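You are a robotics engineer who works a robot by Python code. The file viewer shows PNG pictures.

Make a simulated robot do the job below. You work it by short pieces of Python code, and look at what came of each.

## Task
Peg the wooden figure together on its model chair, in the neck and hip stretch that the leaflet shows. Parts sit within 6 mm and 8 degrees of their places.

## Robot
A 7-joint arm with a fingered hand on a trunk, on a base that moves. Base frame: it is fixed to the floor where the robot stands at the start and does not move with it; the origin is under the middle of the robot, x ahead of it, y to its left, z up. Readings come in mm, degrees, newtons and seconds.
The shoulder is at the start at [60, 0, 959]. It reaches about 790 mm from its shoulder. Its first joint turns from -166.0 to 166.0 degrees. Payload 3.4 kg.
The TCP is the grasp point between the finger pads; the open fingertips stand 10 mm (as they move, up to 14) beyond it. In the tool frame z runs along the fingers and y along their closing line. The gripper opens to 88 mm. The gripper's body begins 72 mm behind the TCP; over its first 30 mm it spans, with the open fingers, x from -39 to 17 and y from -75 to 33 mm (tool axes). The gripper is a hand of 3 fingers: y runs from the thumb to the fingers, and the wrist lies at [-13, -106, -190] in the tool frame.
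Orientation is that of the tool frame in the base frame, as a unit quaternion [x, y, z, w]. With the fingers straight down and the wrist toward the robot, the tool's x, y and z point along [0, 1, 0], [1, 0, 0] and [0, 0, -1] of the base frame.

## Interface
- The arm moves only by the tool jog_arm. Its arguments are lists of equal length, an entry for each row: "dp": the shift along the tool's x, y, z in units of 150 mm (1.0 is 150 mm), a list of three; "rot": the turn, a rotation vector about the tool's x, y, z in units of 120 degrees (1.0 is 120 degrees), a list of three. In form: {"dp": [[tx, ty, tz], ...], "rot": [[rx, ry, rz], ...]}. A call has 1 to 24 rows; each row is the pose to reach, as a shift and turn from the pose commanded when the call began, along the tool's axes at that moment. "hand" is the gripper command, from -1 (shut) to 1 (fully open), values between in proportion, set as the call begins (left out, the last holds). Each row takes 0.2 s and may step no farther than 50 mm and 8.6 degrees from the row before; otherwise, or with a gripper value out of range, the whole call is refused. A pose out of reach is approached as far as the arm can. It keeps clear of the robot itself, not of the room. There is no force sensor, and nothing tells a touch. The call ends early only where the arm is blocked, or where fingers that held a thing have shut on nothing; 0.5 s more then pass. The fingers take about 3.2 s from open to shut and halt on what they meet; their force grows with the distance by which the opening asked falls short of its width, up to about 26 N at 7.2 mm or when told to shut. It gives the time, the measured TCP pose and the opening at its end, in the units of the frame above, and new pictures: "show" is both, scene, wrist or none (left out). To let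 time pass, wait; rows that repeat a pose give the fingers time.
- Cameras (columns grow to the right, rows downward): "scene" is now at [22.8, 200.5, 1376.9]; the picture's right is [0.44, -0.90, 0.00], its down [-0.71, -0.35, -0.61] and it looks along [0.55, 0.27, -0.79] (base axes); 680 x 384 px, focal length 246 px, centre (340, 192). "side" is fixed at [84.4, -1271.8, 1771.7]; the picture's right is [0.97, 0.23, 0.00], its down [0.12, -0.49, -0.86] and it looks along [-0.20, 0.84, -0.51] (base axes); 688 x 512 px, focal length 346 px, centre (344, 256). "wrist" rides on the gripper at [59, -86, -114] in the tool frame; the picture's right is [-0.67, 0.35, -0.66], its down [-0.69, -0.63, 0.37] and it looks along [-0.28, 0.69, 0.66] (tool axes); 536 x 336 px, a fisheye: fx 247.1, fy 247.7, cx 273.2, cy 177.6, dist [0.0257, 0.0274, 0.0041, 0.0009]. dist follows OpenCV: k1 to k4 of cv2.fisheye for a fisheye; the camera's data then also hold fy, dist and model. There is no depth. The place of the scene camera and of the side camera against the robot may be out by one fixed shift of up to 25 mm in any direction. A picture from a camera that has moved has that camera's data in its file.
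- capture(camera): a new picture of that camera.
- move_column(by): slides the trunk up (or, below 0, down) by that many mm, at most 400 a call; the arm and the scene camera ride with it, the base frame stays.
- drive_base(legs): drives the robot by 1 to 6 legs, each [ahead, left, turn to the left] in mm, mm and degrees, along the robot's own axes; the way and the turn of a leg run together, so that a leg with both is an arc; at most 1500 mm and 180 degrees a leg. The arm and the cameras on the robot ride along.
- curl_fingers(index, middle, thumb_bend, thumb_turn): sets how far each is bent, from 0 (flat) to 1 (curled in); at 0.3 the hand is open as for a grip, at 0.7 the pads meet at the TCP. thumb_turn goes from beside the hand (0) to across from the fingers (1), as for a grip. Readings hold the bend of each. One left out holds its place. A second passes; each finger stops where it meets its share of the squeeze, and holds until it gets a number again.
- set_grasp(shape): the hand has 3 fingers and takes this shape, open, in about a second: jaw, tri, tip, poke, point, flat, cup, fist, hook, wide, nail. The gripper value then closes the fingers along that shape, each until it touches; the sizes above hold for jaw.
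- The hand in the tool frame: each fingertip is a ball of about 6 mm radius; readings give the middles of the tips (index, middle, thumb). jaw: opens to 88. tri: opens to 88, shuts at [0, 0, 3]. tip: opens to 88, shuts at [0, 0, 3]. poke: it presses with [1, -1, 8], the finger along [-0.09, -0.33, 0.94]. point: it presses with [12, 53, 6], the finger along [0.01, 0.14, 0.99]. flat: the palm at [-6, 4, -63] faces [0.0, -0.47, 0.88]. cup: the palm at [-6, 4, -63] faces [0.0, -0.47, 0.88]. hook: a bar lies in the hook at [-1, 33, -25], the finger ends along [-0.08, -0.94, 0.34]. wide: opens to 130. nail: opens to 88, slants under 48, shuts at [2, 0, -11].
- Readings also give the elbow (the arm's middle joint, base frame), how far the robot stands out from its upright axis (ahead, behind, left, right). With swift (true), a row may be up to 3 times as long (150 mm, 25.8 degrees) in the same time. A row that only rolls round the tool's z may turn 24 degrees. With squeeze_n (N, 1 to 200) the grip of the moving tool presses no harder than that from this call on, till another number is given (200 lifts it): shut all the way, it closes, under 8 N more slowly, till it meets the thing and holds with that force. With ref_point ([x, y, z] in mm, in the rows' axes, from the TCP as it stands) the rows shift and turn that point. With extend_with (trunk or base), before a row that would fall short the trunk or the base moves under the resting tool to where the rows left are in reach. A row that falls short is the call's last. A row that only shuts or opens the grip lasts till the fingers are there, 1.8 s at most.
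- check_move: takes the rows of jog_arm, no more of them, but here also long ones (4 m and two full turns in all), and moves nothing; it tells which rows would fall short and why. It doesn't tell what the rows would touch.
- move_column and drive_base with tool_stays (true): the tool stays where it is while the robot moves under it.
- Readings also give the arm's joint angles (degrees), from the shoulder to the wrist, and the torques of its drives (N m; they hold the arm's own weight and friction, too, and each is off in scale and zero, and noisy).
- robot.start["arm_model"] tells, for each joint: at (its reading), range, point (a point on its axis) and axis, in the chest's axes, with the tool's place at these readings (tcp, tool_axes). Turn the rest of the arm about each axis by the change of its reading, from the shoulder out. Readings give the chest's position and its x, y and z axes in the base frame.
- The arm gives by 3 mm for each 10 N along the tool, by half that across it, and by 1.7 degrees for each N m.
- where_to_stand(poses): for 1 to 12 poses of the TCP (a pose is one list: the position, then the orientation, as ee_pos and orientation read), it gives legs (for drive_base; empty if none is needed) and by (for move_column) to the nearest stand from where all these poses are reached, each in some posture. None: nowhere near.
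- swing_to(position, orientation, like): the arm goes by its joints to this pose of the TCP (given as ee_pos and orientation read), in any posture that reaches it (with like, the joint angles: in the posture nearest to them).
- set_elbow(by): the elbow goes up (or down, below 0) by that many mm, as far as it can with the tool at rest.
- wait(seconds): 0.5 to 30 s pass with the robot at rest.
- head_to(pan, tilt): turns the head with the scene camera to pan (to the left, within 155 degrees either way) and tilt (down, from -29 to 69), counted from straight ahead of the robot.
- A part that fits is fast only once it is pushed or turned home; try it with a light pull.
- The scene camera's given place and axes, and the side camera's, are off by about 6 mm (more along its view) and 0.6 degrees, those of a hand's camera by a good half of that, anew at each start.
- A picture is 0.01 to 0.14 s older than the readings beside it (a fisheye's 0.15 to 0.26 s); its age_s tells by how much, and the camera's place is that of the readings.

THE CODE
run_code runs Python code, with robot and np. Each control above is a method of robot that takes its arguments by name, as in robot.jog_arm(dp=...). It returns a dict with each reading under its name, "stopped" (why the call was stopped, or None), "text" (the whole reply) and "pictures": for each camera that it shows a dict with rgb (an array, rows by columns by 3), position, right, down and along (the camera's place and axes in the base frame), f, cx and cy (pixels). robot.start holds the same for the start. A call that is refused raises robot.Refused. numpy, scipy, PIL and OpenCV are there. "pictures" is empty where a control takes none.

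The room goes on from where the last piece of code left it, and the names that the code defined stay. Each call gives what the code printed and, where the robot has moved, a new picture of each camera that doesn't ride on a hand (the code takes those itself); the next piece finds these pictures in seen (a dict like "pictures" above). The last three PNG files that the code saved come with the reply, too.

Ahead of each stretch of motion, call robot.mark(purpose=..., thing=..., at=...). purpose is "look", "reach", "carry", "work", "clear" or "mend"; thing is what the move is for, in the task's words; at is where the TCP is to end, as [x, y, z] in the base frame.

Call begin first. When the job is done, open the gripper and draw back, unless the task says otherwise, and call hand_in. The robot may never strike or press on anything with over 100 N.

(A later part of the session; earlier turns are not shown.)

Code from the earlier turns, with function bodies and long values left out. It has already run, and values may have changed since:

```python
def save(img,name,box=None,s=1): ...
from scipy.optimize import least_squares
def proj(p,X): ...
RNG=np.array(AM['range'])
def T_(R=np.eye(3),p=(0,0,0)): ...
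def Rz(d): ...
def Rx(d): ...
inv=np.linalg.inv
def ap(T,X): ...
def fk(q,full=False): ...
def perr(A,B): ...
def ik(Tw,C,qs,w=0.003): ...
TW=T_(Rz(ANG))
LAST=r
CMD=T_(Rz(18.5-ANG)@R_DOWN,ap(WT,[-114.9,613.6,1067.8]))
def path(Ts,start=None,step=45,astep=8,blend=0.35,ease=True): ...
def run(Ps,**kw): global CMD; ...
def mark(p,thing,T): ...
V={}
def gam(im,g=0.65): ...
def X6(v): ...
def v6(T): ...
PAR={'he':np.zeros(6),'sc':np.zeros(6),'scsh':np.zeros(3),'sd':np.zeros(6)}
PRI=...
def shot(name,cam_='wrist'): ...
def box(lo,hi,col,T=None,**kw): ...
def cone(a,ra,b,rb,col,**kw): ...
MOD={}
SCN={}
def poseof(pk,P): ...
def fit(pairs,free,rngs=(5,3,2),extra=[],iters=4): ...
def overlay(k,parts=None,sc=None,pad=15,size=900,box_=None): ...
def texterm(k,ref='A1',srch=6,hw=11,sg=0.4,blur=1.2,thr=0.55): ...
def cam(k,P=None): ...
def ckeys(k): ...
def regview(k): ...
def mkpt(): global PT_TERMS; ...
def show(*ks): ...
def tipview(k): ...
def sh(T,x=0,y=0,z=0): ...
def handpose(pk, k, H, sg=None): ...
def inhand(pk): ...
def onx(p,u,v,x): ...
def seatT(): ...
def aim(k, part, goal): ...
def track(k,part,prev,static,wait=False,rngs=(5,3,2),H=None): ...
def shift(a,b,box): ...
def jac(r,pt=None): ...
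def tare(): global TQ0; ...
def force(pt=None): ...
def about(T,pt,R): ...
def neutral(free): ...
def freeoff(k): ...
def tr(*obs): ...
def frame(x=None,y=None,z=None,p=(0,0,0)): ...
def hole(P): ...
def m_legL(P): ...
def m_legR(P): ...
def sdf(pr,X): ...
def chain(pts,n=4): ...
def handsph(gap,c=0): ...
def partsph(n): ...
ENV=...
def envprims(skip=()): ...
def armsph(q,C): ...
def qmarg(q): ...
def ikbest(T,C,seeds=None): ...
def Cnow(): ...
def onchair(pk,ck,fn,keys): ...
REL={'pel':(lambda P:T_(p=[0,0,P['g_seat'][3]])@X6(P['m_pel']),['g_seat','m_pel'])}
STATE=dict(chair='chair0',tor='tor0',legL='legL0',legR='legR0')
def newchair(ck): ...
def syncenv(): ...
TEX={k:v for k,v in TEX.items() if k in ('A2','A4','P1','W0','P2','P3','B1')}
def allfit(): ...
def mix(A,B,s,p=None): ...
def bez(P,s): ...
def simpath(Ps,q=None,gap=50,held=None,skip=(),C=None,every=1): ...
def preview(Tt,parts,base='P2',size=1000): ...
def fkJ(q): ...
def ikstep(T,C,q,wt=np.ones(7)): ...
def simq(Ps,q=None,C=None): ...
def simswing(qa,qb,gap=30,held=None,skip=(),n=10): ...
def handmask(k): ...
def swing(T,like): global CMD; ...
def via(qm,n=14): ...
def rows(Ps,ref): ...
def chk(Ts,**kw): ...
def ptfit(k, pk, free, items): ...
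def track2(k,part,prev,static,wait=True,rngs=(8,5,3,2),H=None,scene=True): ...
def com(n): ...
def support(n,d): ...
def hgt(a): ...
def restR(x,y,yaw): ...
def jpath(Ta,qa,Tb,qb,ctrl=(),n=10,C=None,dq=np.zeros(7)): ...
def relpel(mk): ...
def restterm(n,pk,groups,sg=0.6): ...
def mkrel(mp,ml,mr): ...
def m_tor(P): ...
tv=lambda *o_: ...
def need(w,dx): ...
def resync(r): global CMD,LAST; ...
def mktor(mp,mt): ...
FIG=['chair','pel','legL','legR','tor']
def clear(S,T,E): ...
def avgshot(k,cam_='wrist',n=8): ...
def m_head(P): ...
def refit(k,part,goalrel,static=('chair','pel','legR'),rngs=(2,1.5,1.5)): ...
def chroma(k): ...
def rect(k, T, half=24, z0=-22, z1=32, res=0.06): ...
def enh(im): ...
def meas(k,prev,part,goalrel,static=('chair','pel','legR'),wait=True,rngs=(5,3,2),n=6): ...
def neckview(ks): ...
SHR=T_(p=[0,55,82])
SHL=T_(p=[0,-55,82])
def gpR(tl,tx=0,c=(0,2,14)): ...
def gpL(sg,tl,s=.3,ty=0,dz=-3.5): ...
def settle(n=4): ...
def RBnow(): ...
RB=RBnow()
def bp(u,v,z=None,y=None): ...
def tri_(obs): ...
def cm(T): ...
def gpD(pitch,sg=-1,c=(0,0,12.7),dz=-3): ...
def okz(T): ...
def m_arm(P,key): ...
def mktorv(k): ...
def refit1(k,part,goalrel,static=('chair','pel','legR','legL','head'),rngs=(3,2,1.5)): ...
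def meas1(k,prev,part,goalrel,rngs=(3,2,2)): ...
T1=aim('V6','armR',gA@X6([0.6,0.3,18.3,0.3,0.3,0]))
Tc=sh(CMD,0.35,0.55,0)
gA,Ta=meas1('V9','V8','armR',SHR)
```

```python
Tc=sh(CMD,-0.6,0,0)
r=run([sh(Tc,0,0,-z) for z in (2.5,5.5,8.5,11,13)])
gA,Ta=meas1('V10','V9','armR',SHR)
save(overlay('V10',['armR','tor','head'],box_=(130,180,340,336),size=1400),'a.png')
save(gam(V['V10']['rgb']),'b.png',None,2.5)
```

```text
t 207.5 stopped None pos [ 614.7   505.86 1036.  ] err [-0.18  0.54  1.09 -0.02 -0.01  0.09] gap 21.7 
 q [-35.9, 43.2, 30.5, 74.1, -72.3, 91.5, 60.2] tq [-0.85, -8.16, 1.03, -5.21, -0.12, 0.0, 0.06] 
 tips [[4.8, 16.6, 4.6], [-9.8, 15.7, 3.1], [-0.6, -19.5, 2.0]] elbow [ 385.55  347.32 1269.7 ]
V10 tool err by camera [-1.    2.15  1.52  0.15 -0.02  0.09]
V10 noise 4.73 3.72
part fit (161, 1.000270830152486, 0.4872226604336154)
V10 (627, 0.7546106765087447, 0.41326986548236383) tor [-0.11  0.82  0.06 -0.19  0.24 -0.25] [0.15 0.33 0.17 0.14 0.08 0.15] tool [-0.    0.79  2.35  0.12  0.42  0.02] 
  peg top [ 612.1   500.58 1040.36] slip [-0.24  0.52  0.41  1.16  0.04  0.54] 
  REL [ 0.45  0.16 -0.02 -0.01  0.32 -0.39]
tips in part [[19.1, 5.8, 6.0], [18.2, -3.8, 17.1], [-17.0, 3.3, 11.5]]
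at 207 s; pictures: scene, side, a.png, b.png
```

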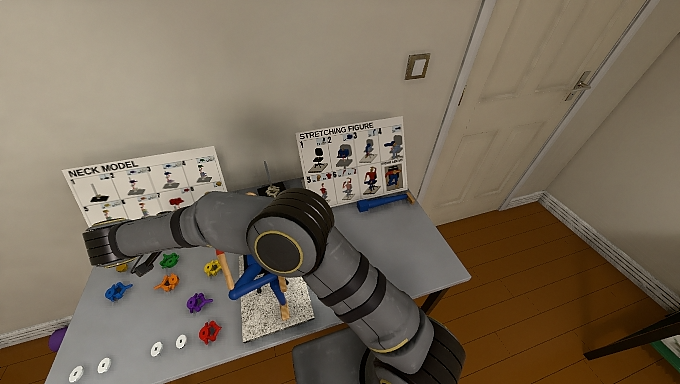

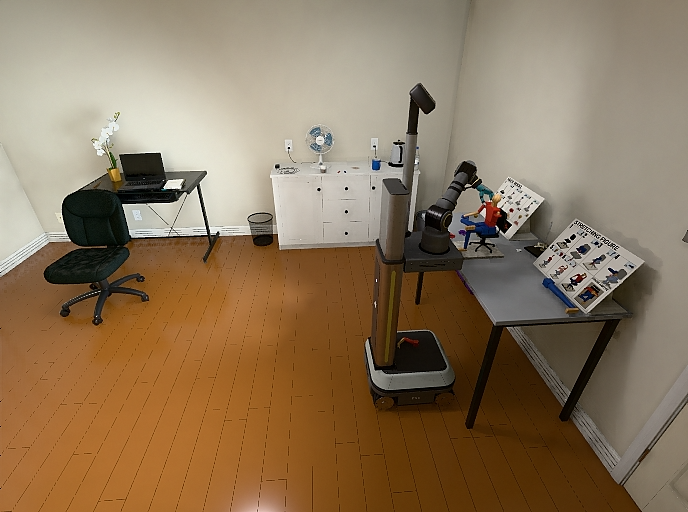

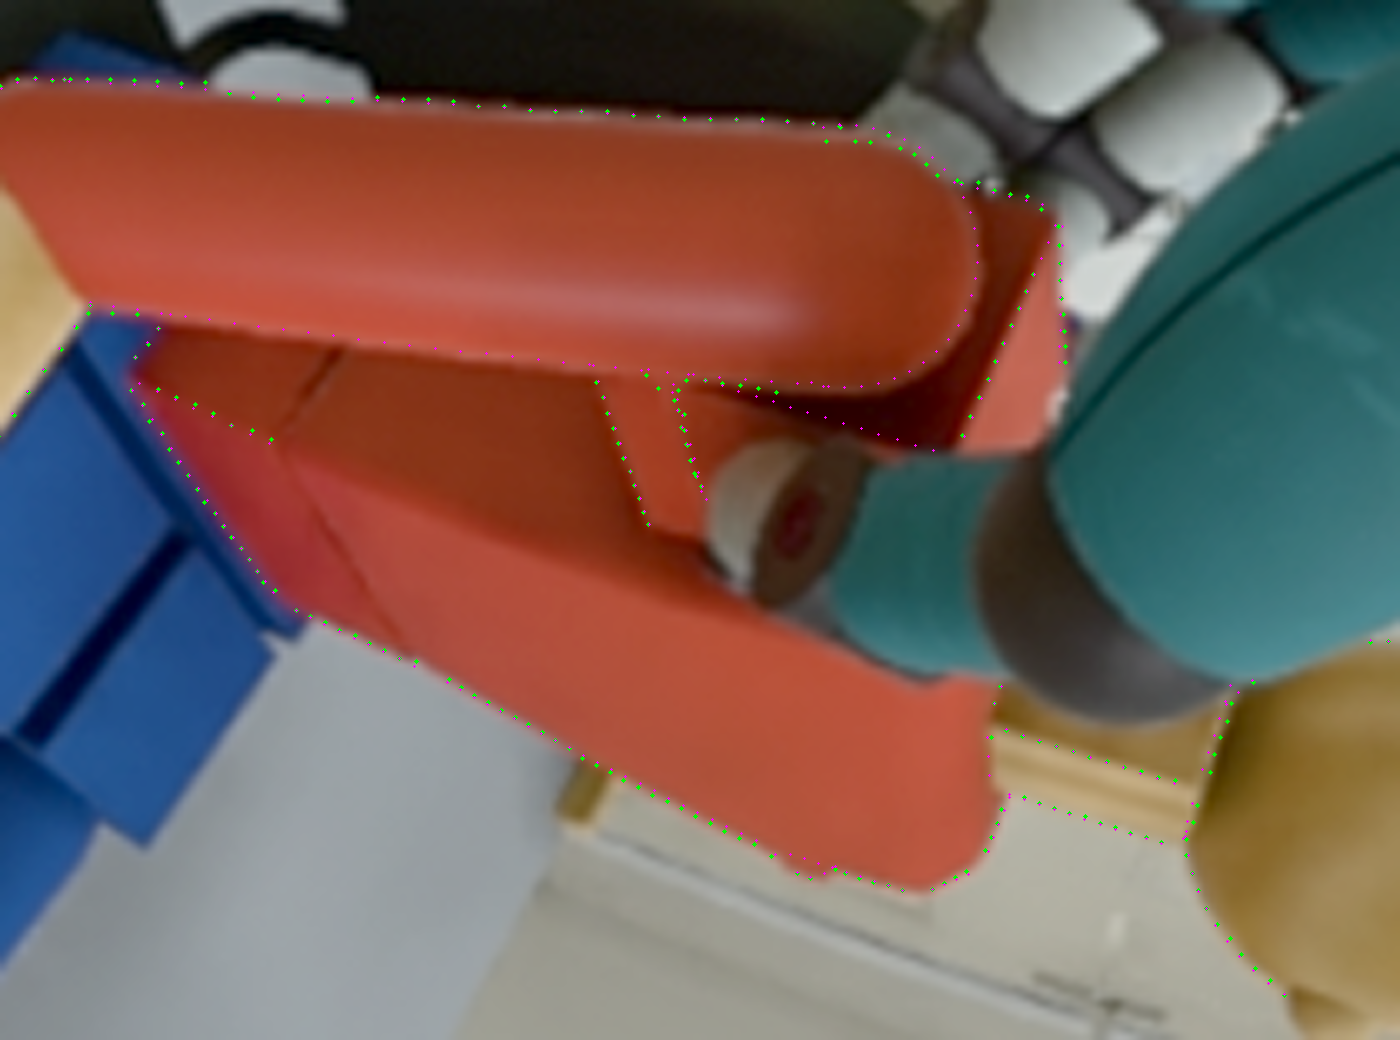

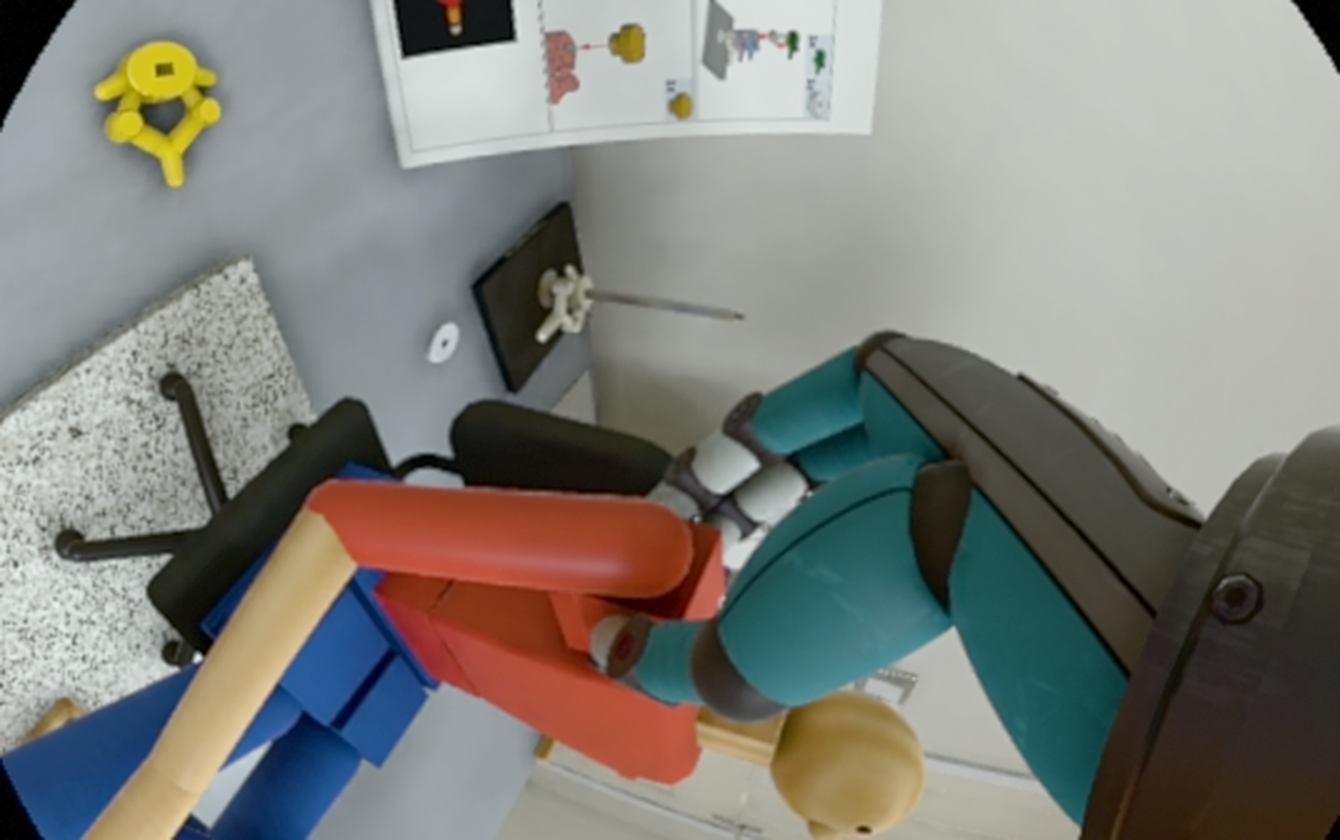

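```python
PAR['m_armR']=np.zeros(6); PRI['m_armR']=(np.zeros(6),np.array([.4,.4,.5,3,3,3]))
REL['armR']=(lambda P:REL['tor'][0](P)@SHR@X6(P['m_armR']),REL['tor'][1]+['m_armR'])
onchair('armR@chair4','chair4',*REL['armR']); STATE['armR']='armR@chair4'; FIG.append('armR'); syncenv()
for k in ['S0','S1','S2','SA3']: print(k,ap(TW,V[k]['position']).round(1),(TW[:3,:3]@V[k]['along']).round(2))
print(ap(inv(RB),V['SV6']['position']).round(1),(inv(RB)[:3,:3]@V['SV6']['along']).round(2))
save(np.hstack([gam(V['D0']['rgb'])[70:470,300:500],gam(V['DU5']['rgb'])[50:450,330:530]]),'a.png',None,3.5)
# which stored wrist views saw the post
for k in V:
    if V[k].get('cam')=='wrist' and k[0] in 'HUV':
        p=cam(k); X=ap(RB,[[-30,175,1000],[-30,175,1300]]); d=(X-p['position'])@p['along']; uv=proj(p,X)
        if (d>0).all() and (uv[0]>0).all() and (uv[0]<[536,336]).all(): print(k,uv.round().tolist())
save(np.vstack([gam(V['V5']['rgb']),gam(V['H11']['rgb'])]),'b.png',None,2.2)
save(gam(V['S0']['rgb']),'c.png',None,2)
```

```text
S0 [  22.8  200.5 1376.9] [ 0.55  0.27 -0.79]
S1 [ -42.8  423.5 1377.1] [ 0.44  0.43 -0.79]
S2 [  -8.1  359.7 1387.8] [ 0.7   0.01 -0.72]
SA3 [  -6.2  358.6 1387.9] [ 0.69  0.01 -0.72]
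[  35.9  130.5 1527.9] [ 0.66 -0.21 -0.72]
H4 [[375.0, 201.0], [463.0, 298.0]]
H5 [[371.0, 203.0], [460.0, 298.0]]
H6 [[373.0, 205.0], [463.0, 301.0]]
H7 [[348.0, 193.0], [439.0, 280.0]]
H8 [[348.0, 194.0], [439.0, 281.0]]
H9 [[350.0, 195.0], [441.0, 282.0]]
H10 [[347.0, 192.0], [440.0, 275.0]]
H11 [[359.0, 223.0], [450.0, 311.0]]
at 207 s; pictures: a.png, b.png, c.png
```

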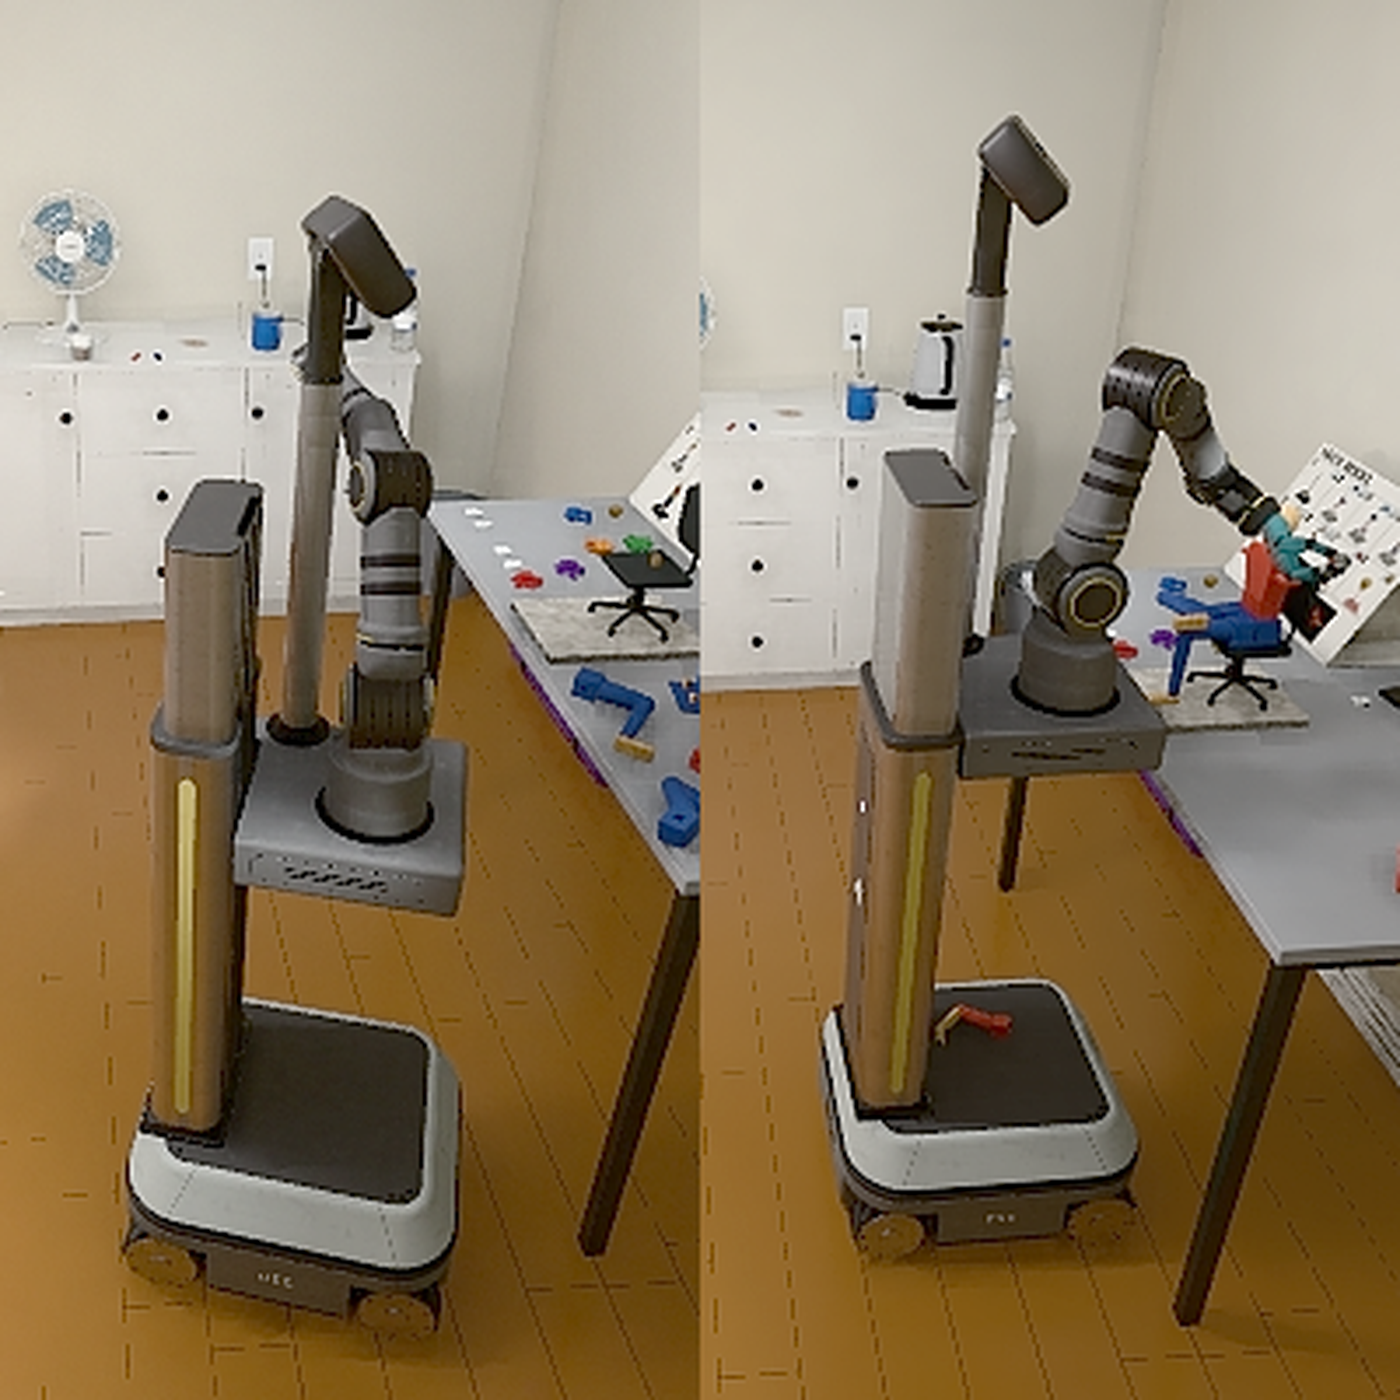

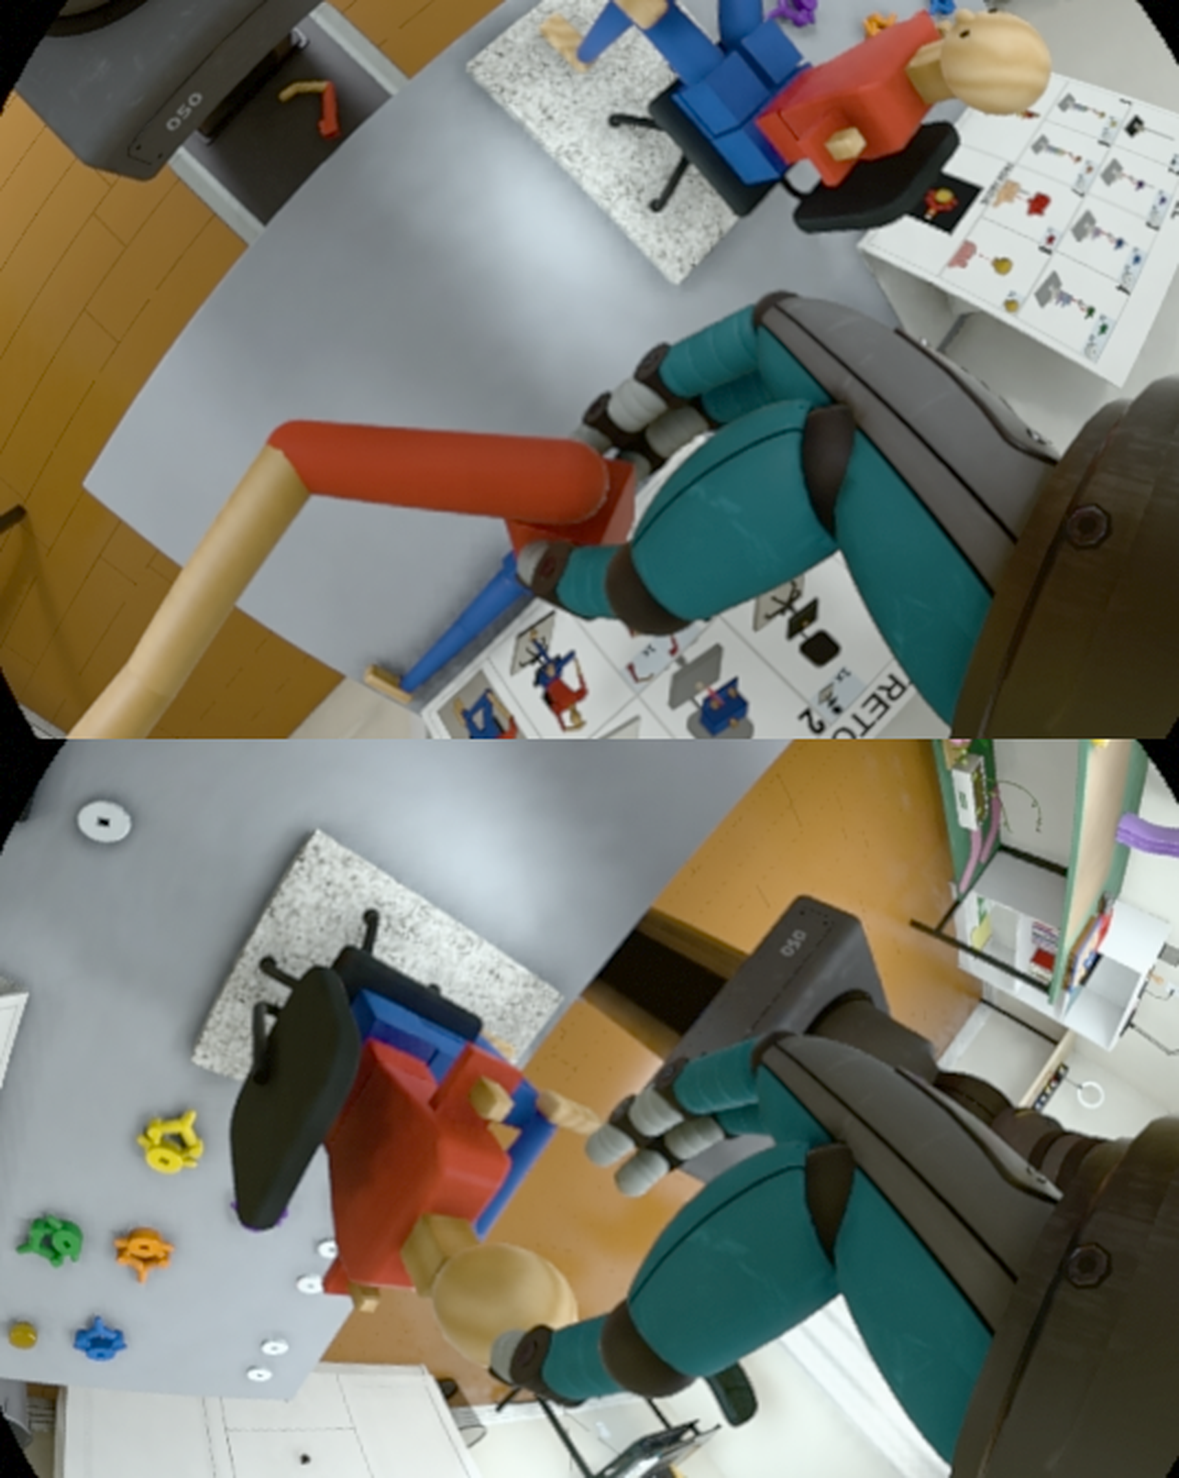

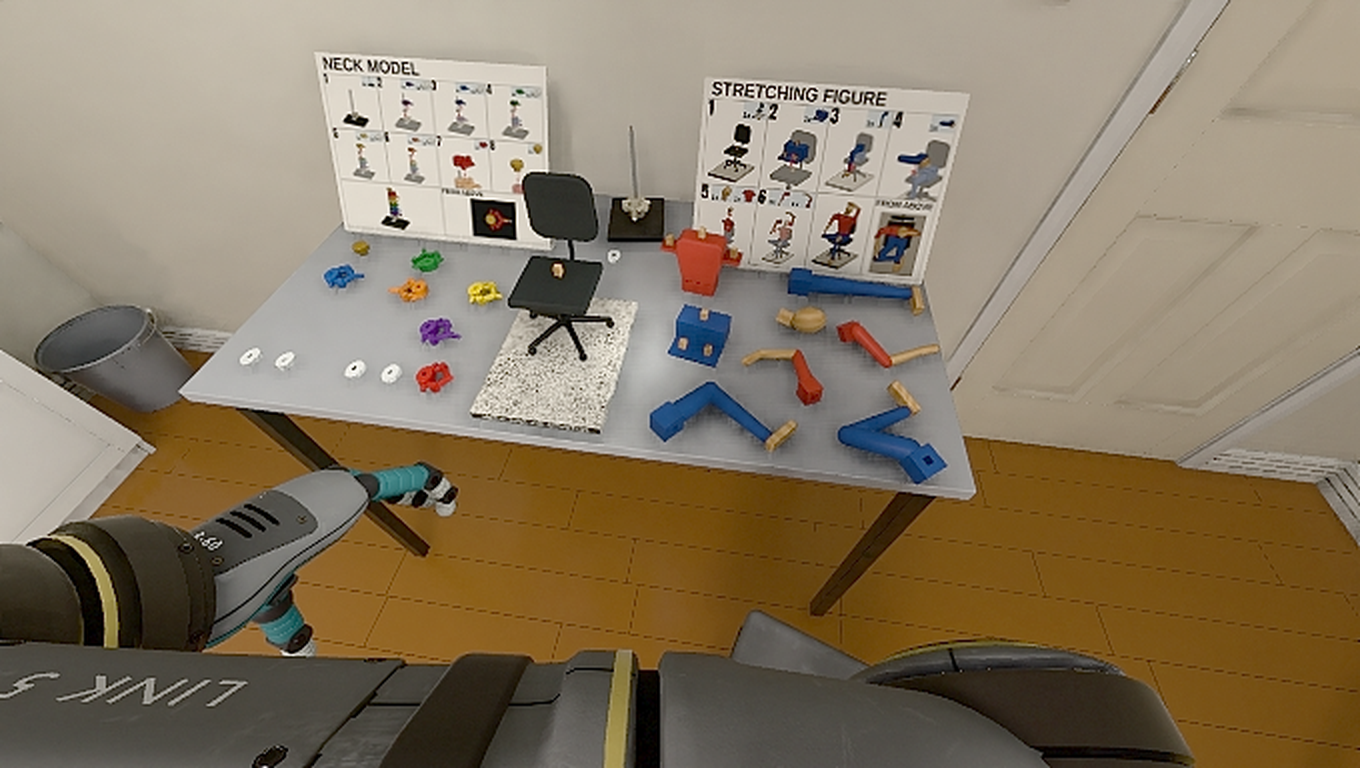

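```python
C0=Cnow().copy(); ZC0=C0[2,3]
MOD['plat']=lambda P:[box([-115,-105,865],[170,192,940],'any'),cone(np.array([-58,160,940.]),34,np.array([-58,160,1600.]),34,'any'),box([-90,90,1490],[70,230,1640],'any')]
MOD['body']=lambda P:[box([-230,-125,250],[-105,125,1260],'any'),box([-200,-175,150],[195,175,250],'any'),box([-262,-265,0],[262,265,200],'any')]
ENV['body']=RB.copy()
def settrunk(dz): ENV['plat']=T_(p=[0,0,dz])@RB; return T_(p=[0,0,dz])@C0
def clear(S,T,E):
    X=ap(T,S[:,:3]); best=(1e9,None,None)
    for n,Ti,qs in E:
        Y=ap(Ti,X)
        if n not in('room','legS','plat','body') and np.linalg.norm(Y,axis=1).min()>330: continue
        d=np.min([sdf(q,Y) for q in qs if not q.get('hole')],0)-S[:,3]; i=d.argmin()
        if d[i]<best[0]: best=(round(float(d[i]),1),n,S[i,:3].round().tolist())
    return best
def armsph(q,C):
    _,P=fk(q,True); return chain([np.r_[ap(C,P[1]),60],np.r_[ap(C,P[3]),58],np.r_[ap(C,P[4]),48],np.r_[ap(C,P[5]),42],np.r_[ap(C,P[6]),42]],5)
TD=poseof('armLd',PAR); ENV['armL']=TD
for pitch in (35,42):
  GpD=gpD(pitch,c=(-1.5,0,13)); GD=TD@GpD
  for dz in (-320,-370,-420):
    C=settrunk(dz); E=envprims(('armL',)); seen_=[]
    for s_ in ([-100,100,0,80,0,60,150],[-100,100,0,80,0,60,-150],[-80,100,-30,80,60,60,150],[-80,100,-30,80,60,60,-150],[-100,100,0,80,-150,-60,0],[-100,100,0,80,150,-60,0]):
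        q,e=ik(GD,C,np.array(s_,float))
        if e<1: print(pitch,dz,q.round(),'arm',clear(armsph(q,C),np.eye(4),E)[:2],'room',clear(armsph(q,C),np.eye(4),[x for x in E if x[0]=='room'])[0])
  print('hand',clear(handsph(44),GD,E),clear(handsph(44),GD,[x for x in envprims() if x[0]=='armL']))
settrunk(0)
```

```text
35 -320 [-114.   97.    1.   97.   10.   40. -127.] arm (-48.8, 'plat') room 109.9
35 -320 [-128.   98.   -8.   97.   34.   45. -143.] arm (-87.8, 'plat') room 109.9
35 -320 [-129.   98.   -8.   97. -144.  -45.   36.] arm (-86.5, 'plat') room 109.9
35 -320 [-101.   98.    9.   97.  164.  -41.   71.] arm (-6.3, 'plat') room 109.9
35 -370 [-115.   86.    1.  109.   10.   39. -128.] arm (-47.5, 'plat') room 110.0
35 -370 [-132.   87.  -10.  109.   39.   45. -148.] arm (-75.7, 'plat') room 110.0
35 -370 [-130.   87.   -9.  109. -144.  -44.   34.] arm (-79.4, 'plat') room 110.0
35 -370 [-100.   87.   10.  109.  164.  -40.   72.] arm (-13.0, 'plat') room 110.0
35 -420 [-115.   75.    0.  120.   11.   39. -128.] arm (-48.3, 'plat') room 118.9
35 -420 [-133.   77.  -12.  120.   38.   46. -148.] arm (-73.3, 'plat') room 118.9
35 -420 [-131.   76.  -10.  120. -145.  -45.   33.] arm (-78.0, 'plat') room 118.9
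35 -420 [-98.  77.  11. 120. 163. -40.  74.] arm (-26.4, 'plat') room 118.9
hand (-8.9, 'plat', [-13.0, -106.0, -190.0]) (7.2, 'armL', [0.0, -28.0, 3.0])
42 -320 [-118.  100.    0.   90.    9.   48. -121.] arm (-61.3, 'plat') room 109.9
42 -320 [-131.  101.   -9.   90.   32.   52. -135.] arm (-80.9, 'plat') room 109.9
42 -320 [-132.  102.   -9.   90. -147.  -53.   45.] arm (-77.9, 'plat') room 109.9
42 -320 [-103.  102.   10.   90.  164.  -49.   76.] arm (-15.8, 'plat') room 109.9
42 -370 [-118.   89.   -0.  103.   10.   46. -122.] arm (-60.1, 'plat') room 110.0
42 -370 [-135.   91.  -11.  103.   35.   52. -139.] arm (-68.1, 'plat') room 110.0
42 -370 [-133.   91.  -10.  103. -146.  -51.   42.] arm (-71.4, 'plat') room 110.0
42 -370 [-102.   91.   10.  103.  164.  -47.   77.] arm (-10.5, 'plat') room 110.0
42 -420 [-118.   79.   -0.  114.   11.   46. -122.] arm (-60.4, 'plat') room 118.9
42 -420 [-137.   81.  -13.  114.   36.   52. -141.] arm (-61.2, 'plat') room 118.9
42 -420 [-135.   80.  -11.  114. -147.  -51.   41.] arm (-67.3, 'plat') room 118.9
42 -420 [-101.   80.   12.  114.  164.  -47.   79.] arm (-14.5, 'plat') room 118.9
hand (7.2, 'body', [-9.0, 28.0, 3.0]) (7.2, 'armL', [0.0, -28.0, 3.0])
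at 207 s; pictures: none, as the robot has not moved
```

```python
def ikfix(Tw,C,qs,j=0):
    Tg=inv(C)@Tw; qs=np.clip(np.array(qs,float),RNG[:,0]+.1,RNG[:,1]-.1); w=np.full(7,.001); w[j]=2
    r=least_squares(lambda q:np.r_[perr(fk(q),Tg)*[1,1,1,3,3,3],w*(q-qs)],qs,bounds=(RNG[:,0],RNG[:,1]),max_nfev=80); return r.x,np.linalg.norm(r.fun[:6])
def cl2(S,T,names): return [clear(S,T,[x for x in envprims() if x[0] in (n if isinstance(n,(list,tuple)) else [n])])[0] for n in names]
for pitch in (38,44):
  GpD=gpD(pitch,c=(-1.5,0,13)); GD=TD@GpD
  for dz in (-280,-310,-340):
    C=settrunk(dz)
    for j1 in (-95,-85,-75):
        for nm,T in (('g',GD),('pre',sh(GD,0,20,45))):
            q,e=ikfix(T,C,[j1,100,20,90,-30,50,-95]); print(pitch,dz,nm,q.round(),round(e,1),cl2(armsph(q,C),np.eye(4),['plat','body','room']),cl2(handsph(44),T,['plat','body']),end=' | ')
        print()
settrunk(0);
```

```text
38 -280 g [ -95.  110.   14.   82.  -29.   49. -101.] 0.0 [-8.3, 44.4, 114.1] [138.4, 7.6] | 38 -280 pre [ -95.   99.   13.   92.  -26.   49. -102.] 0.0 [8.6, 51.3, 114.1] [95.7, 52.6] | 
38 -280 g [-85. 113.  20.  82. -45.  54. -93.] 0.0 [-15.1, 44.4, 108.1] [138.4, 7.6] | 38 -280 pre [-85. 102.  20.  92. -42.  54. -93.] 0.0 [14.1, 51.3, 105.3] [95.7, 52.6] | 
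38 -280 g [-75. 117.  26.  82. -60.  61. -86.] 0.0 [-28.7, 44.4, 83.5] [138.4, 7.6] | 38 -280 pre [-75. 106.  26.  92. -56.  61. -85.] 0.0 [2.1, 51.3, 68.5] [95.7, 52.6] | 
38 -310 g [ -95.  103.   14.   91.  -28.   47. -100.] 0.0 [3.7, 44.4, 110.1] [108.4, 7.6] | 38 -310 pre [ -95.   93.   13.  100.  -25.   48. -101.] 0.0 [8.0, 51.3, 110.1] [66.4, 52.6] | 
38 -310 g [-85. 106.  20.  91. -44.  52. -91.] 0.0 [2.3, 44.4, 107.5] [108.4, 7.6] | 38 -310 pre [-85.  96.  20. 100. -40.  53. -92.] 0.0 [10.5, 51.3, 104.7] [66.4, 52.6] | 
38 -310 g [-75. 110.  25.  91. -58.  59. -84.] 0.0 [-9.9, 44.4, 82.6] [108.4, 7.6] | 38 -310 pre [-75. 100.  26. 100. -54.  60. -84.] 0.0 [6.7, 51.3, 66.4] [66.4, 52.6] | 
38 -340 g [-95.  97.  14.  99. -27.  46. -99.] 0.0 [-1.5, 44.4, 109.9] [78.4, 7.6] | 38 -340 pre [ -95.   86.   13.  107.  -24.   48. -101.] 0.0 [3.2, 51.3, 109.9] [37.5, 52.6] | 
38 -340 g [-85.  99.  19.  99. -43.  51. -89.] 0.0 [-0.7, 44.4, 108.0] [78.4, 7.6] | 38 -340 pre [-85.  89.  20. 107. -38.  52. -91.] 0.0 [3.7, 51.3, 104.5] [37.5, 52.6] | 
38 -340 g [-75. 103.  25.  99. -56.  58. -82.] 0.0 [-1.7, 44.4, 82.5] [78.4, 7.6] | 38 -340 pre [-75.  93.  26. 107. -51.  59. -83.] 0.0 [2.6, 51.3, 65.2] [37.5, 52.6] | 
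44 -280 g [-95. 114.  16.  75. -32.  58. -96.] 0.0 [-20.9, 37.7, 114.1] [154.3, 7.1] | 44 -280 pre [-95. 103.  15.  86. -29.  57. -96.] 0.0 [8.5, 45.6, 114.1] [112.1, 51.4] | 
44 -280 g [-85. 117.  23.  75. -48.  63. -89.] 0.0 [-29.4, 37.7, 109.7] [154.3, 7.1] | 44 -280 pre [-85. 106.  22.  86. -44.  62. -88.] 0.0 [5.2, 45.6, 107.7] [112.1, 51.4] | 
44 -280 g [-77. 118.  26.  79. -58.  65. -84.] 6.8 [-33.2, 41.8, 90.6] [154.3, 7.1] | 44 -280 pre [-75. 111.  29.  86. -57.  69. -82.] 0.0 [-9.8, 45.6, 76.1] [112.1, 51.4] | 
44 -310 g [-95. 107.  16.  85. -31.  55. -95.] 0.0 [-1.3, 37.7, 110.1] [124.3, 7.1] | 44 -310 pre [-95.  96.  15.  94. -27.  55. -96.] 0.0 [7.7, 45.6, 110.1] [82.8, 51.4] | 
44 -310 g [-85. 110.  22.  85. -46.  60. -87.] 0.0 [-6.7, 37.7, 109.0] [124.3, 7.1] | 44 -310 pre [-85. 100.  22.  94. -42.  60. -87.] 0.0 [13.6, 45.6, 107.1] [82.8, 51.4] | 
44 -310 g [-75. 115.  28.  85. -59.  67. -81.] 0.0 [-22.6, 37.7, 90.0] [124.3, 7.1] | 44 -310 pre [-75. 104.  28.  94. -55.  67. -80.] 0.0 [8.4, 45.6, 73.7] [82.8, 51.4] | 
44 -340 g [-95. 100.  15.  93. -30.  53. -94.] 0.0 [5.4, 37.7, 109.9] [94.4, 7.1] | 44 -340 pre [-95.  90.  15. 102. -26.  54. -95.] 0.0 [7.2, 45.6, 109.9] [54.0, 51.4] | 
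44 -340 g [-85. 104.  22.  93. -44.  58. -85.] 0.0 [6.5, 37.7, 109.0] [94.4, 7.1] | 44 -340 pre [-85.  93.  22. 102. -40.  59. -86.] 0.0 [11.4, 45.6, 107.1] [54.0, 51.4] | 
44 -340 g [-75. 108.  27.  93. -57.  65. -79.] 0.0 [-4.4, 37.7, 91.1] [94.4, 7.1] | 44 -340 pre [-75.  98.  28. 102. -52.  66. -79.] 0.0 [10.4, 45.6, 72.3] [54.0, 51.4] |
at 207 s; pictures: none, as the robot has not moved
```

```python
def gpP(tl,sg,c=(0,-1.5,13)):
    R=Rx(tl)@frame(y=[sg,0,0],z=[0,0,-1])[:3,:3]; return T_(R,c)@T_(p=[1.5,1,-3])
goalAL=ENV['tor']@SHL; EL=[('armL',np.eye(4),MOD['armL'](PAR))]; E=envprims(('armL',)); ims=[]
for sg in (1,-1):
    row=[]
    for tl in (45,55,65,75):
        Gp=gpP(tl,sg); B=goalAL@Gp
        print(sg,tl,'put',ikbest(B,C0),ikbest(sh(B,0,0,30),C0)[0],clear(handsph(38),B,E)[:2],'self',clear(handsph(24)[handsph(24)[:,2]<-25],Gp,EL),'low',(ap(Gp,handsph(40)[:,:3])[:,2]-handsph(40)[:,3]).min().round(),'cam',ap(Gp,[59,-86,-114]).round())
        if tl in (45,65):
            gg=goalAL@T_(p=[0,0,19]); row.append(preview(gg@Gp,{'armL':gg,**{n:ENV[n] for n in FIG}},'V4',size=900))
    ims.append(np.hstack(row))
save(np.vstack(ims),'a.png')
```

```text
1 45 put (array([ -4.,   1.,   0., 133.,  93.,  32., -60.]), 294) [ -9.  -3.  -4. 131.  83.  32. -48.] (2.5, 'tor') self (10.1, 'armL', [6.0, 26.0, -28.0]) low 2.0 cam [-85. -41. 139.]
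1 55 put (array([  0.,   5.,   1., 134., 102.,  43., -67.]), 288) [ -0.   0.   0. 133.  96.  42. -58.] (2.6, 'tor') self (11.9, 'armL', [6.0, 26.0, -28.0]) low 1.0 cam [-85. -63. 130.]
1 65 put (array([ -2.,  11.,  -4., 135., 109.,  55., -71.]), 286) [  4.   5.   2. 134. 104.  52. -64.] (2.8, 'tor') self (12.2, 'armL', [6.0, 26.0, -28.0]) low 0.0 cam [-85. -82. 117.]
1 75 put (array([ -2.,  18.,  -6., 135., 114.,  66., -72.]), 287) [  1.  11.  -4. 135. 111.  63. -67.] (3.0, 'tor') self (13.3, 'armL', [6.0, 26.0, -28.0]) low -2.0 cam [-85. -99. 102.]
-1 45 put (array([  32.,   62.,   69.,   72.,   -3.,   98., -165.]), 503) [  30.   57.   67.   70.    2.  101. -165.] (3.1, 'tor') self (-1.8, 'armL', [-22.0, 5.0, -78.0]) low 2.0 cam [  85. -127.   53.]
-1 55 put (array([  2.,  43.,   6.,  74.,  41., 107., 160.]), 499) [  37.   70.   81.   72.   -6.   99. -164.] (3.0, 'tor') self (11.4, 'armL', [-22.0, 5.0, -78.0]) low 1.0 cam [  85. -132.   31.]
-1 65 put (array([ 10.,  47.,  16.,  75.,  41., 107., 155.]), 496) [ 12.  44.  19.  74.  42. 109. 159.] (2.9, 'tor') self (14.9, 'armL', [0.0, -32.0, -30.0]) low -12.0 cam [  85. -133.    8.]
-1 75 put (array([ 14.,  51.,  20.,  75.,  44., 108., 149.]), 495) [ 19.  49.  28.  75.  42. 108. 154.] (2.8, 'tor') self (16.2, 'armL', [0.0, -32.0, -30.0]) low -36.0 cam [  85. -130.  -15.]
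at 207 s; pictures: a.png
```

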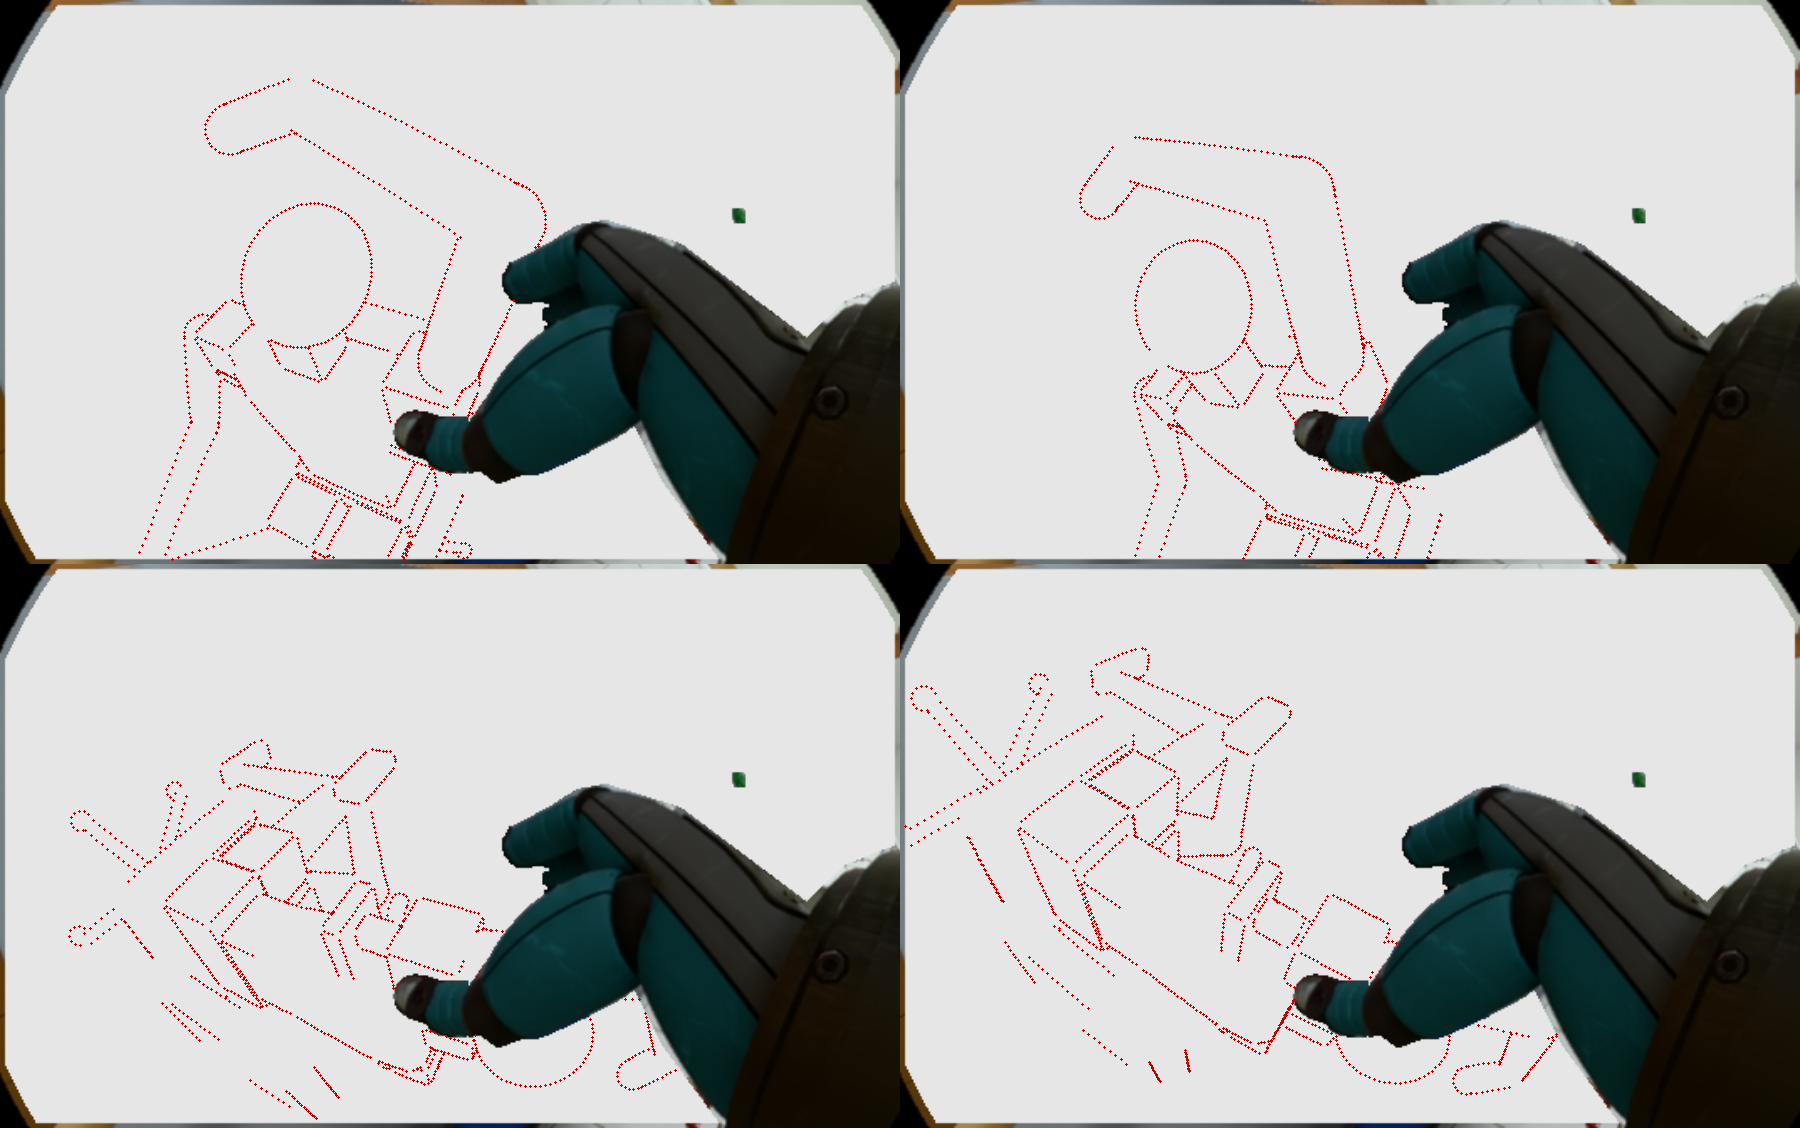

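```python
GpD=gpD(40,c=(-1.5,0,14)); GpP=gpP(52,1,c=(0,-1.5,14.5)); E=envprims(('armL',))
print('low',[(ap(G,handsph(40)[:,:3])[:,2]-handsph(40)[:,3]).min().round(1) for G in (GpD,GpP)],'cam',ap(GpD,[59,-86,-114]))
for xy in [(640,230),(660,150),(620,120)]:
    for yaw in (-30,0,30):
        TS=T_(Rz(yaw),[*xy,781]); A=TS@GpD; B=TS@GpP
        qa,ea=ik(A,C0,np.array([20,40,0,110,0,50,-60.])); qb,eb=ik(B,C0,np.array([30,40,0,110,90,50,-100.]))
        print(xy,yaw,qa.round(),round(ea,1),qb.round(),round(eb,1),clear(handsph(40)[-25:],A,E)[:2],clear(armsph(qa,C0),np.eye(4),E)[:2],clear(armsph(qb,C0),np.eye(4),E)[:2])
```

```text
low [np.float64(2.3), np.float64(2.6)] cam [-130.02  -85.     42.86]
(640, 230) -30 [ 16.  51.  12. 135. -16. -61. -76.] 0.0 [  23.   56.    5.  129.  147.   62. -122.] 0.0 (23.4, 'room') (68.6, 'room') (47.9, 'room')
(640, 230) 0 [ 68.  69.  43. 125. -78. -20. -79.] 0.0 [  31.   59.    5.  110.   99.   54. -104.] 0.0 (23.4, 'room') (68.6, 'room') (47.9, 'room')
(640, 230) 30 [  77.   88.   58.  105.  -18.   38. -165.] 0.0 [ 22.  68.  -3.  83.  69.  71. -86.] 0.0 (23.4, 'room') (68.6, 'room') (47.9, 'room')
(660, 150) -30 [ 39.  53.  17. 128. -35. -51. -76.] 0.0 [  35.   57.    3.  119.  130.   56. -113.] 0.0 (23.4, 'room') (68.6, 'room') (47.9, 'room')
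(660, 150) 0 [  72.   68.   40.  114. -117.  -25.  -40.] 0.0 [ 35.  64.  -0.  95.  87.  60. -91.] 0.0 (23.4, 'room') (68.6, 'room') (47.9, 'room')
(660, 150) 30 [  77.   88.   58.   90.  -14.   53. -172.] 0.0 [ 27.  78.  -8.  63.  66.  82. -79.] 0.0 (23.4, 'room') (68.6, 'room') (47.9, 'room')
(620, 120) -30 [ 49.  52.  17. 133. -44. -52. -78.] 0.0 [  40.   56.   -0.  122.  123.   60. -113.] 0.0 (23.4, 'room') (58.7, 'plat') (47.9, 'room')
(620, 120) 0 [  84.   69.   42.  117. -133.  -25.  -33.] 0.0 [ 40.  63.  -3.  99.  84.  64. -94.] 0.0 (23.4, 'room') (68.6, 'room') (47.9, 'room')
(620, 120) 30 [  87.   89.   59.   94.  -19.   56. -172.] 0.0 [ 33.  75.  -8.  69.  62.  83. -84.] 0.0 (23.4, 'room') (68.6, 'room') (47.9, 'room')
at 207 s; pictures: none, as the robot has not moved
```

```python
from scipy.interpolate import CubicSpline, PchipInterpolator
def qpath(qs,C,Ta,Tb,n=24):
    qs=np.array(qs,float); s=np.r_[0,np.cumsum(np.linalg.norm(np.diff(qs,axis=0)*[2,2,1,1.5,1,1,1],axis=1))]; s/=s[-1]
    sp=CubicSpline(s,qs,bc_type='natural'); ea=v6(inv(C@fk(qs[0]))@Ta); eb=v6(inv(C@fk(qs[-1]))@Tb)
    return [C@fk(sp(u))@X6(ea*(1-u)+eb*u) for u in np.linspace(0,1,n+1)[1:-1]]+[Tb]
def sim2(Ps,q,C,gap=44,held=None,every=2,skip=('armL',)):
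    q=np.array(q,float); fig=[n for n in ENV if n not in ('plat','body','room')+tuple(skip)]; G=['plat','body','room',fig]; S=handsph(gap)
    for i,T in enumerate(Ps):
        q,e=ikstep(T,C,q)
        if every and (i%every==0 or i==len(Ps)-1): print(i,T[:3,3].round(),q.round(),round(e,1),'hand',np.round(np.minimum(cl2(S,T,G),999)),'arm',np.round(np.minimum(cl2(armsph(q,C),np.eye(4),G),999)),('part',np.round(np.minimum(cl2(partsph(held[0]),T@held[1],G),999))) if held else '')
    return q
DZ=-325; GD=TD@GpD; PRE=sh(GD,0,0,45-DZ); settrunk(0)
R0=CMD@T_(p=[0,0,-55]); print([clear(handsph(42),CMD@T_(p=[0,0,-z]),envprims())[:2] for z in (0,10,20,30,40)])
q0_=simq(path([R0]))[0]; qP,e=ikfix(PRE,C0,[-88,95,20,98,-38,55,-90]); print(qP.round(),e)
WA=qpath([q0_,(-78,38,20,72,-52,72,0),(-90,68,16,66,-36,42,-62),qP],C0,R0,PRE)
Ps=path([R0]+WA); print(len(Ps)); q=sim2(Ps,LAST['joint angles'],C0); chk([R0]+WA)
```

```text
[(2.8, 'armR'), (2.7, 'armR'), (3.8, 'armR'), (7.9, 'armR'), (14.4, 'armR')]
[-88.  93.  19. 105. -38.  51. -89.] 5.655917893817225e-06
35
0 [ 614.  524. 1054.] [-39.  46.  30.  66. -73.  95.  57.] 0.0 hand [287. 485. 220.   7.] arm [ 99. 106. 301. 107.] 
2 [ 580.  572. 1078.] [-46.  47.  33.  59. -74.  98.  47.] 0.0 hand [292. 471. 251.  48.] arm [ 99. 106. 301. 164.] 
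4 [ 529.  607. 1080.] [-49.  45.  37.  64. -74.  96.  39.] 0.0 hand [281. 436. 251.  95.] arm [ 96. 106. 301. 211.] 
6 [ 477.  636. 1079.] [-53.  43.  41.  68. -73.  93.  31.] 0.0 hand [275. 403. 247. 147.] arm [ 90. 106. 301. 549.] 
8 [ 428.  660. 1072.] [-55.  43.  45.  71. -73.  90.  23.] 0.0 hand [274. 376. 238. 173.] arm [ 86. 106. 301. 549.] 
10 [ 382.  682. 1059.] [-58.  44.  49.  72. -73.  87.  14.] 0.0 hand [266. 353. 226. 200.] arm [ 82. 106. 301. 549.] 
12 [ 341.  706. 1039.] [-61.  47.  52.  72. -73.  82.   4.] 0.0 hand [251. 336. 219. 229.] arm [ 78. 106. 301. 549.] 
14 [ 303.  733. 1009.] [-63.  52.  54.  71. -74.  77.  -6.] 0.0 hand [248. 330. 215. 793.] arm [ 73. 106. 301. 549.] 
16 [268. 759. 968.] [-66.  59.  55.  68. -76.  71. -18.] 0.0 hand [252. 334. 213. 823.] arm [ 68. 106. 301. 549.] 
18 [236. 775. 910.] [-69.  67.  55.  66. -77.  65. -30.] 0.0 hand [257. 339. 201. 829.] arm [ 64. 106. 301. 549.] 
20 [212. 764. 831.] [-70.  75.  54.  65. -79.  60. -42.] 0.0 hand [244. 334. 176. 809.] arm [ 61. 106. 266. 549.] 
22 [200. 721. 755.] [-70.  83.  52.  68. -79.  58. -51.] 0.0 hand [218. 311. 175. 780.] arm [ 61. 106. 236. 238.] 
24 [195. 657. 694.] [-69.  88.  50.  72. -78.  59. -56.] 0.0 hand [180. 277. 182. 746.] arm [ 64. 106. 221. 156.] 
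26 [196. 579. 650.] [-68.  93.  47.  78. -77.  60. -61.] 0.0 hand [143. 226. 186. 710.] arm [ 67. 106. 203. 137.] 
28 [199. 495. 623.] [-66.  97.  43.  85. -75.  63. -64.] 0.0 hand [111. 153. 180. 675.] arm [ 52. 106. 182. 119.] 
30 [204. 406. 615.] [-65. 100.  40.  92. -73.  66. -67.] 0.0 hand [ 89.  90. 176. 640.] arm [ 29. 106. 164. 104.] 
32 [211. 318. 624.] [-63. 104.  36.  99. -71.  68. -70.] 0.0 hand [ 62.  62. 171. 605.] arm [  5.  67. 149.  90.] 
34 [217. 254. 641.] [-62. 106.  33. 105. -69.  70. -73.] 0.0 hand [ 54.  45. 168. 573.] arm [-13.  41. 139.  82.] 
35 rows: every row is in reach
at 207 s; pictures: scene, side
```

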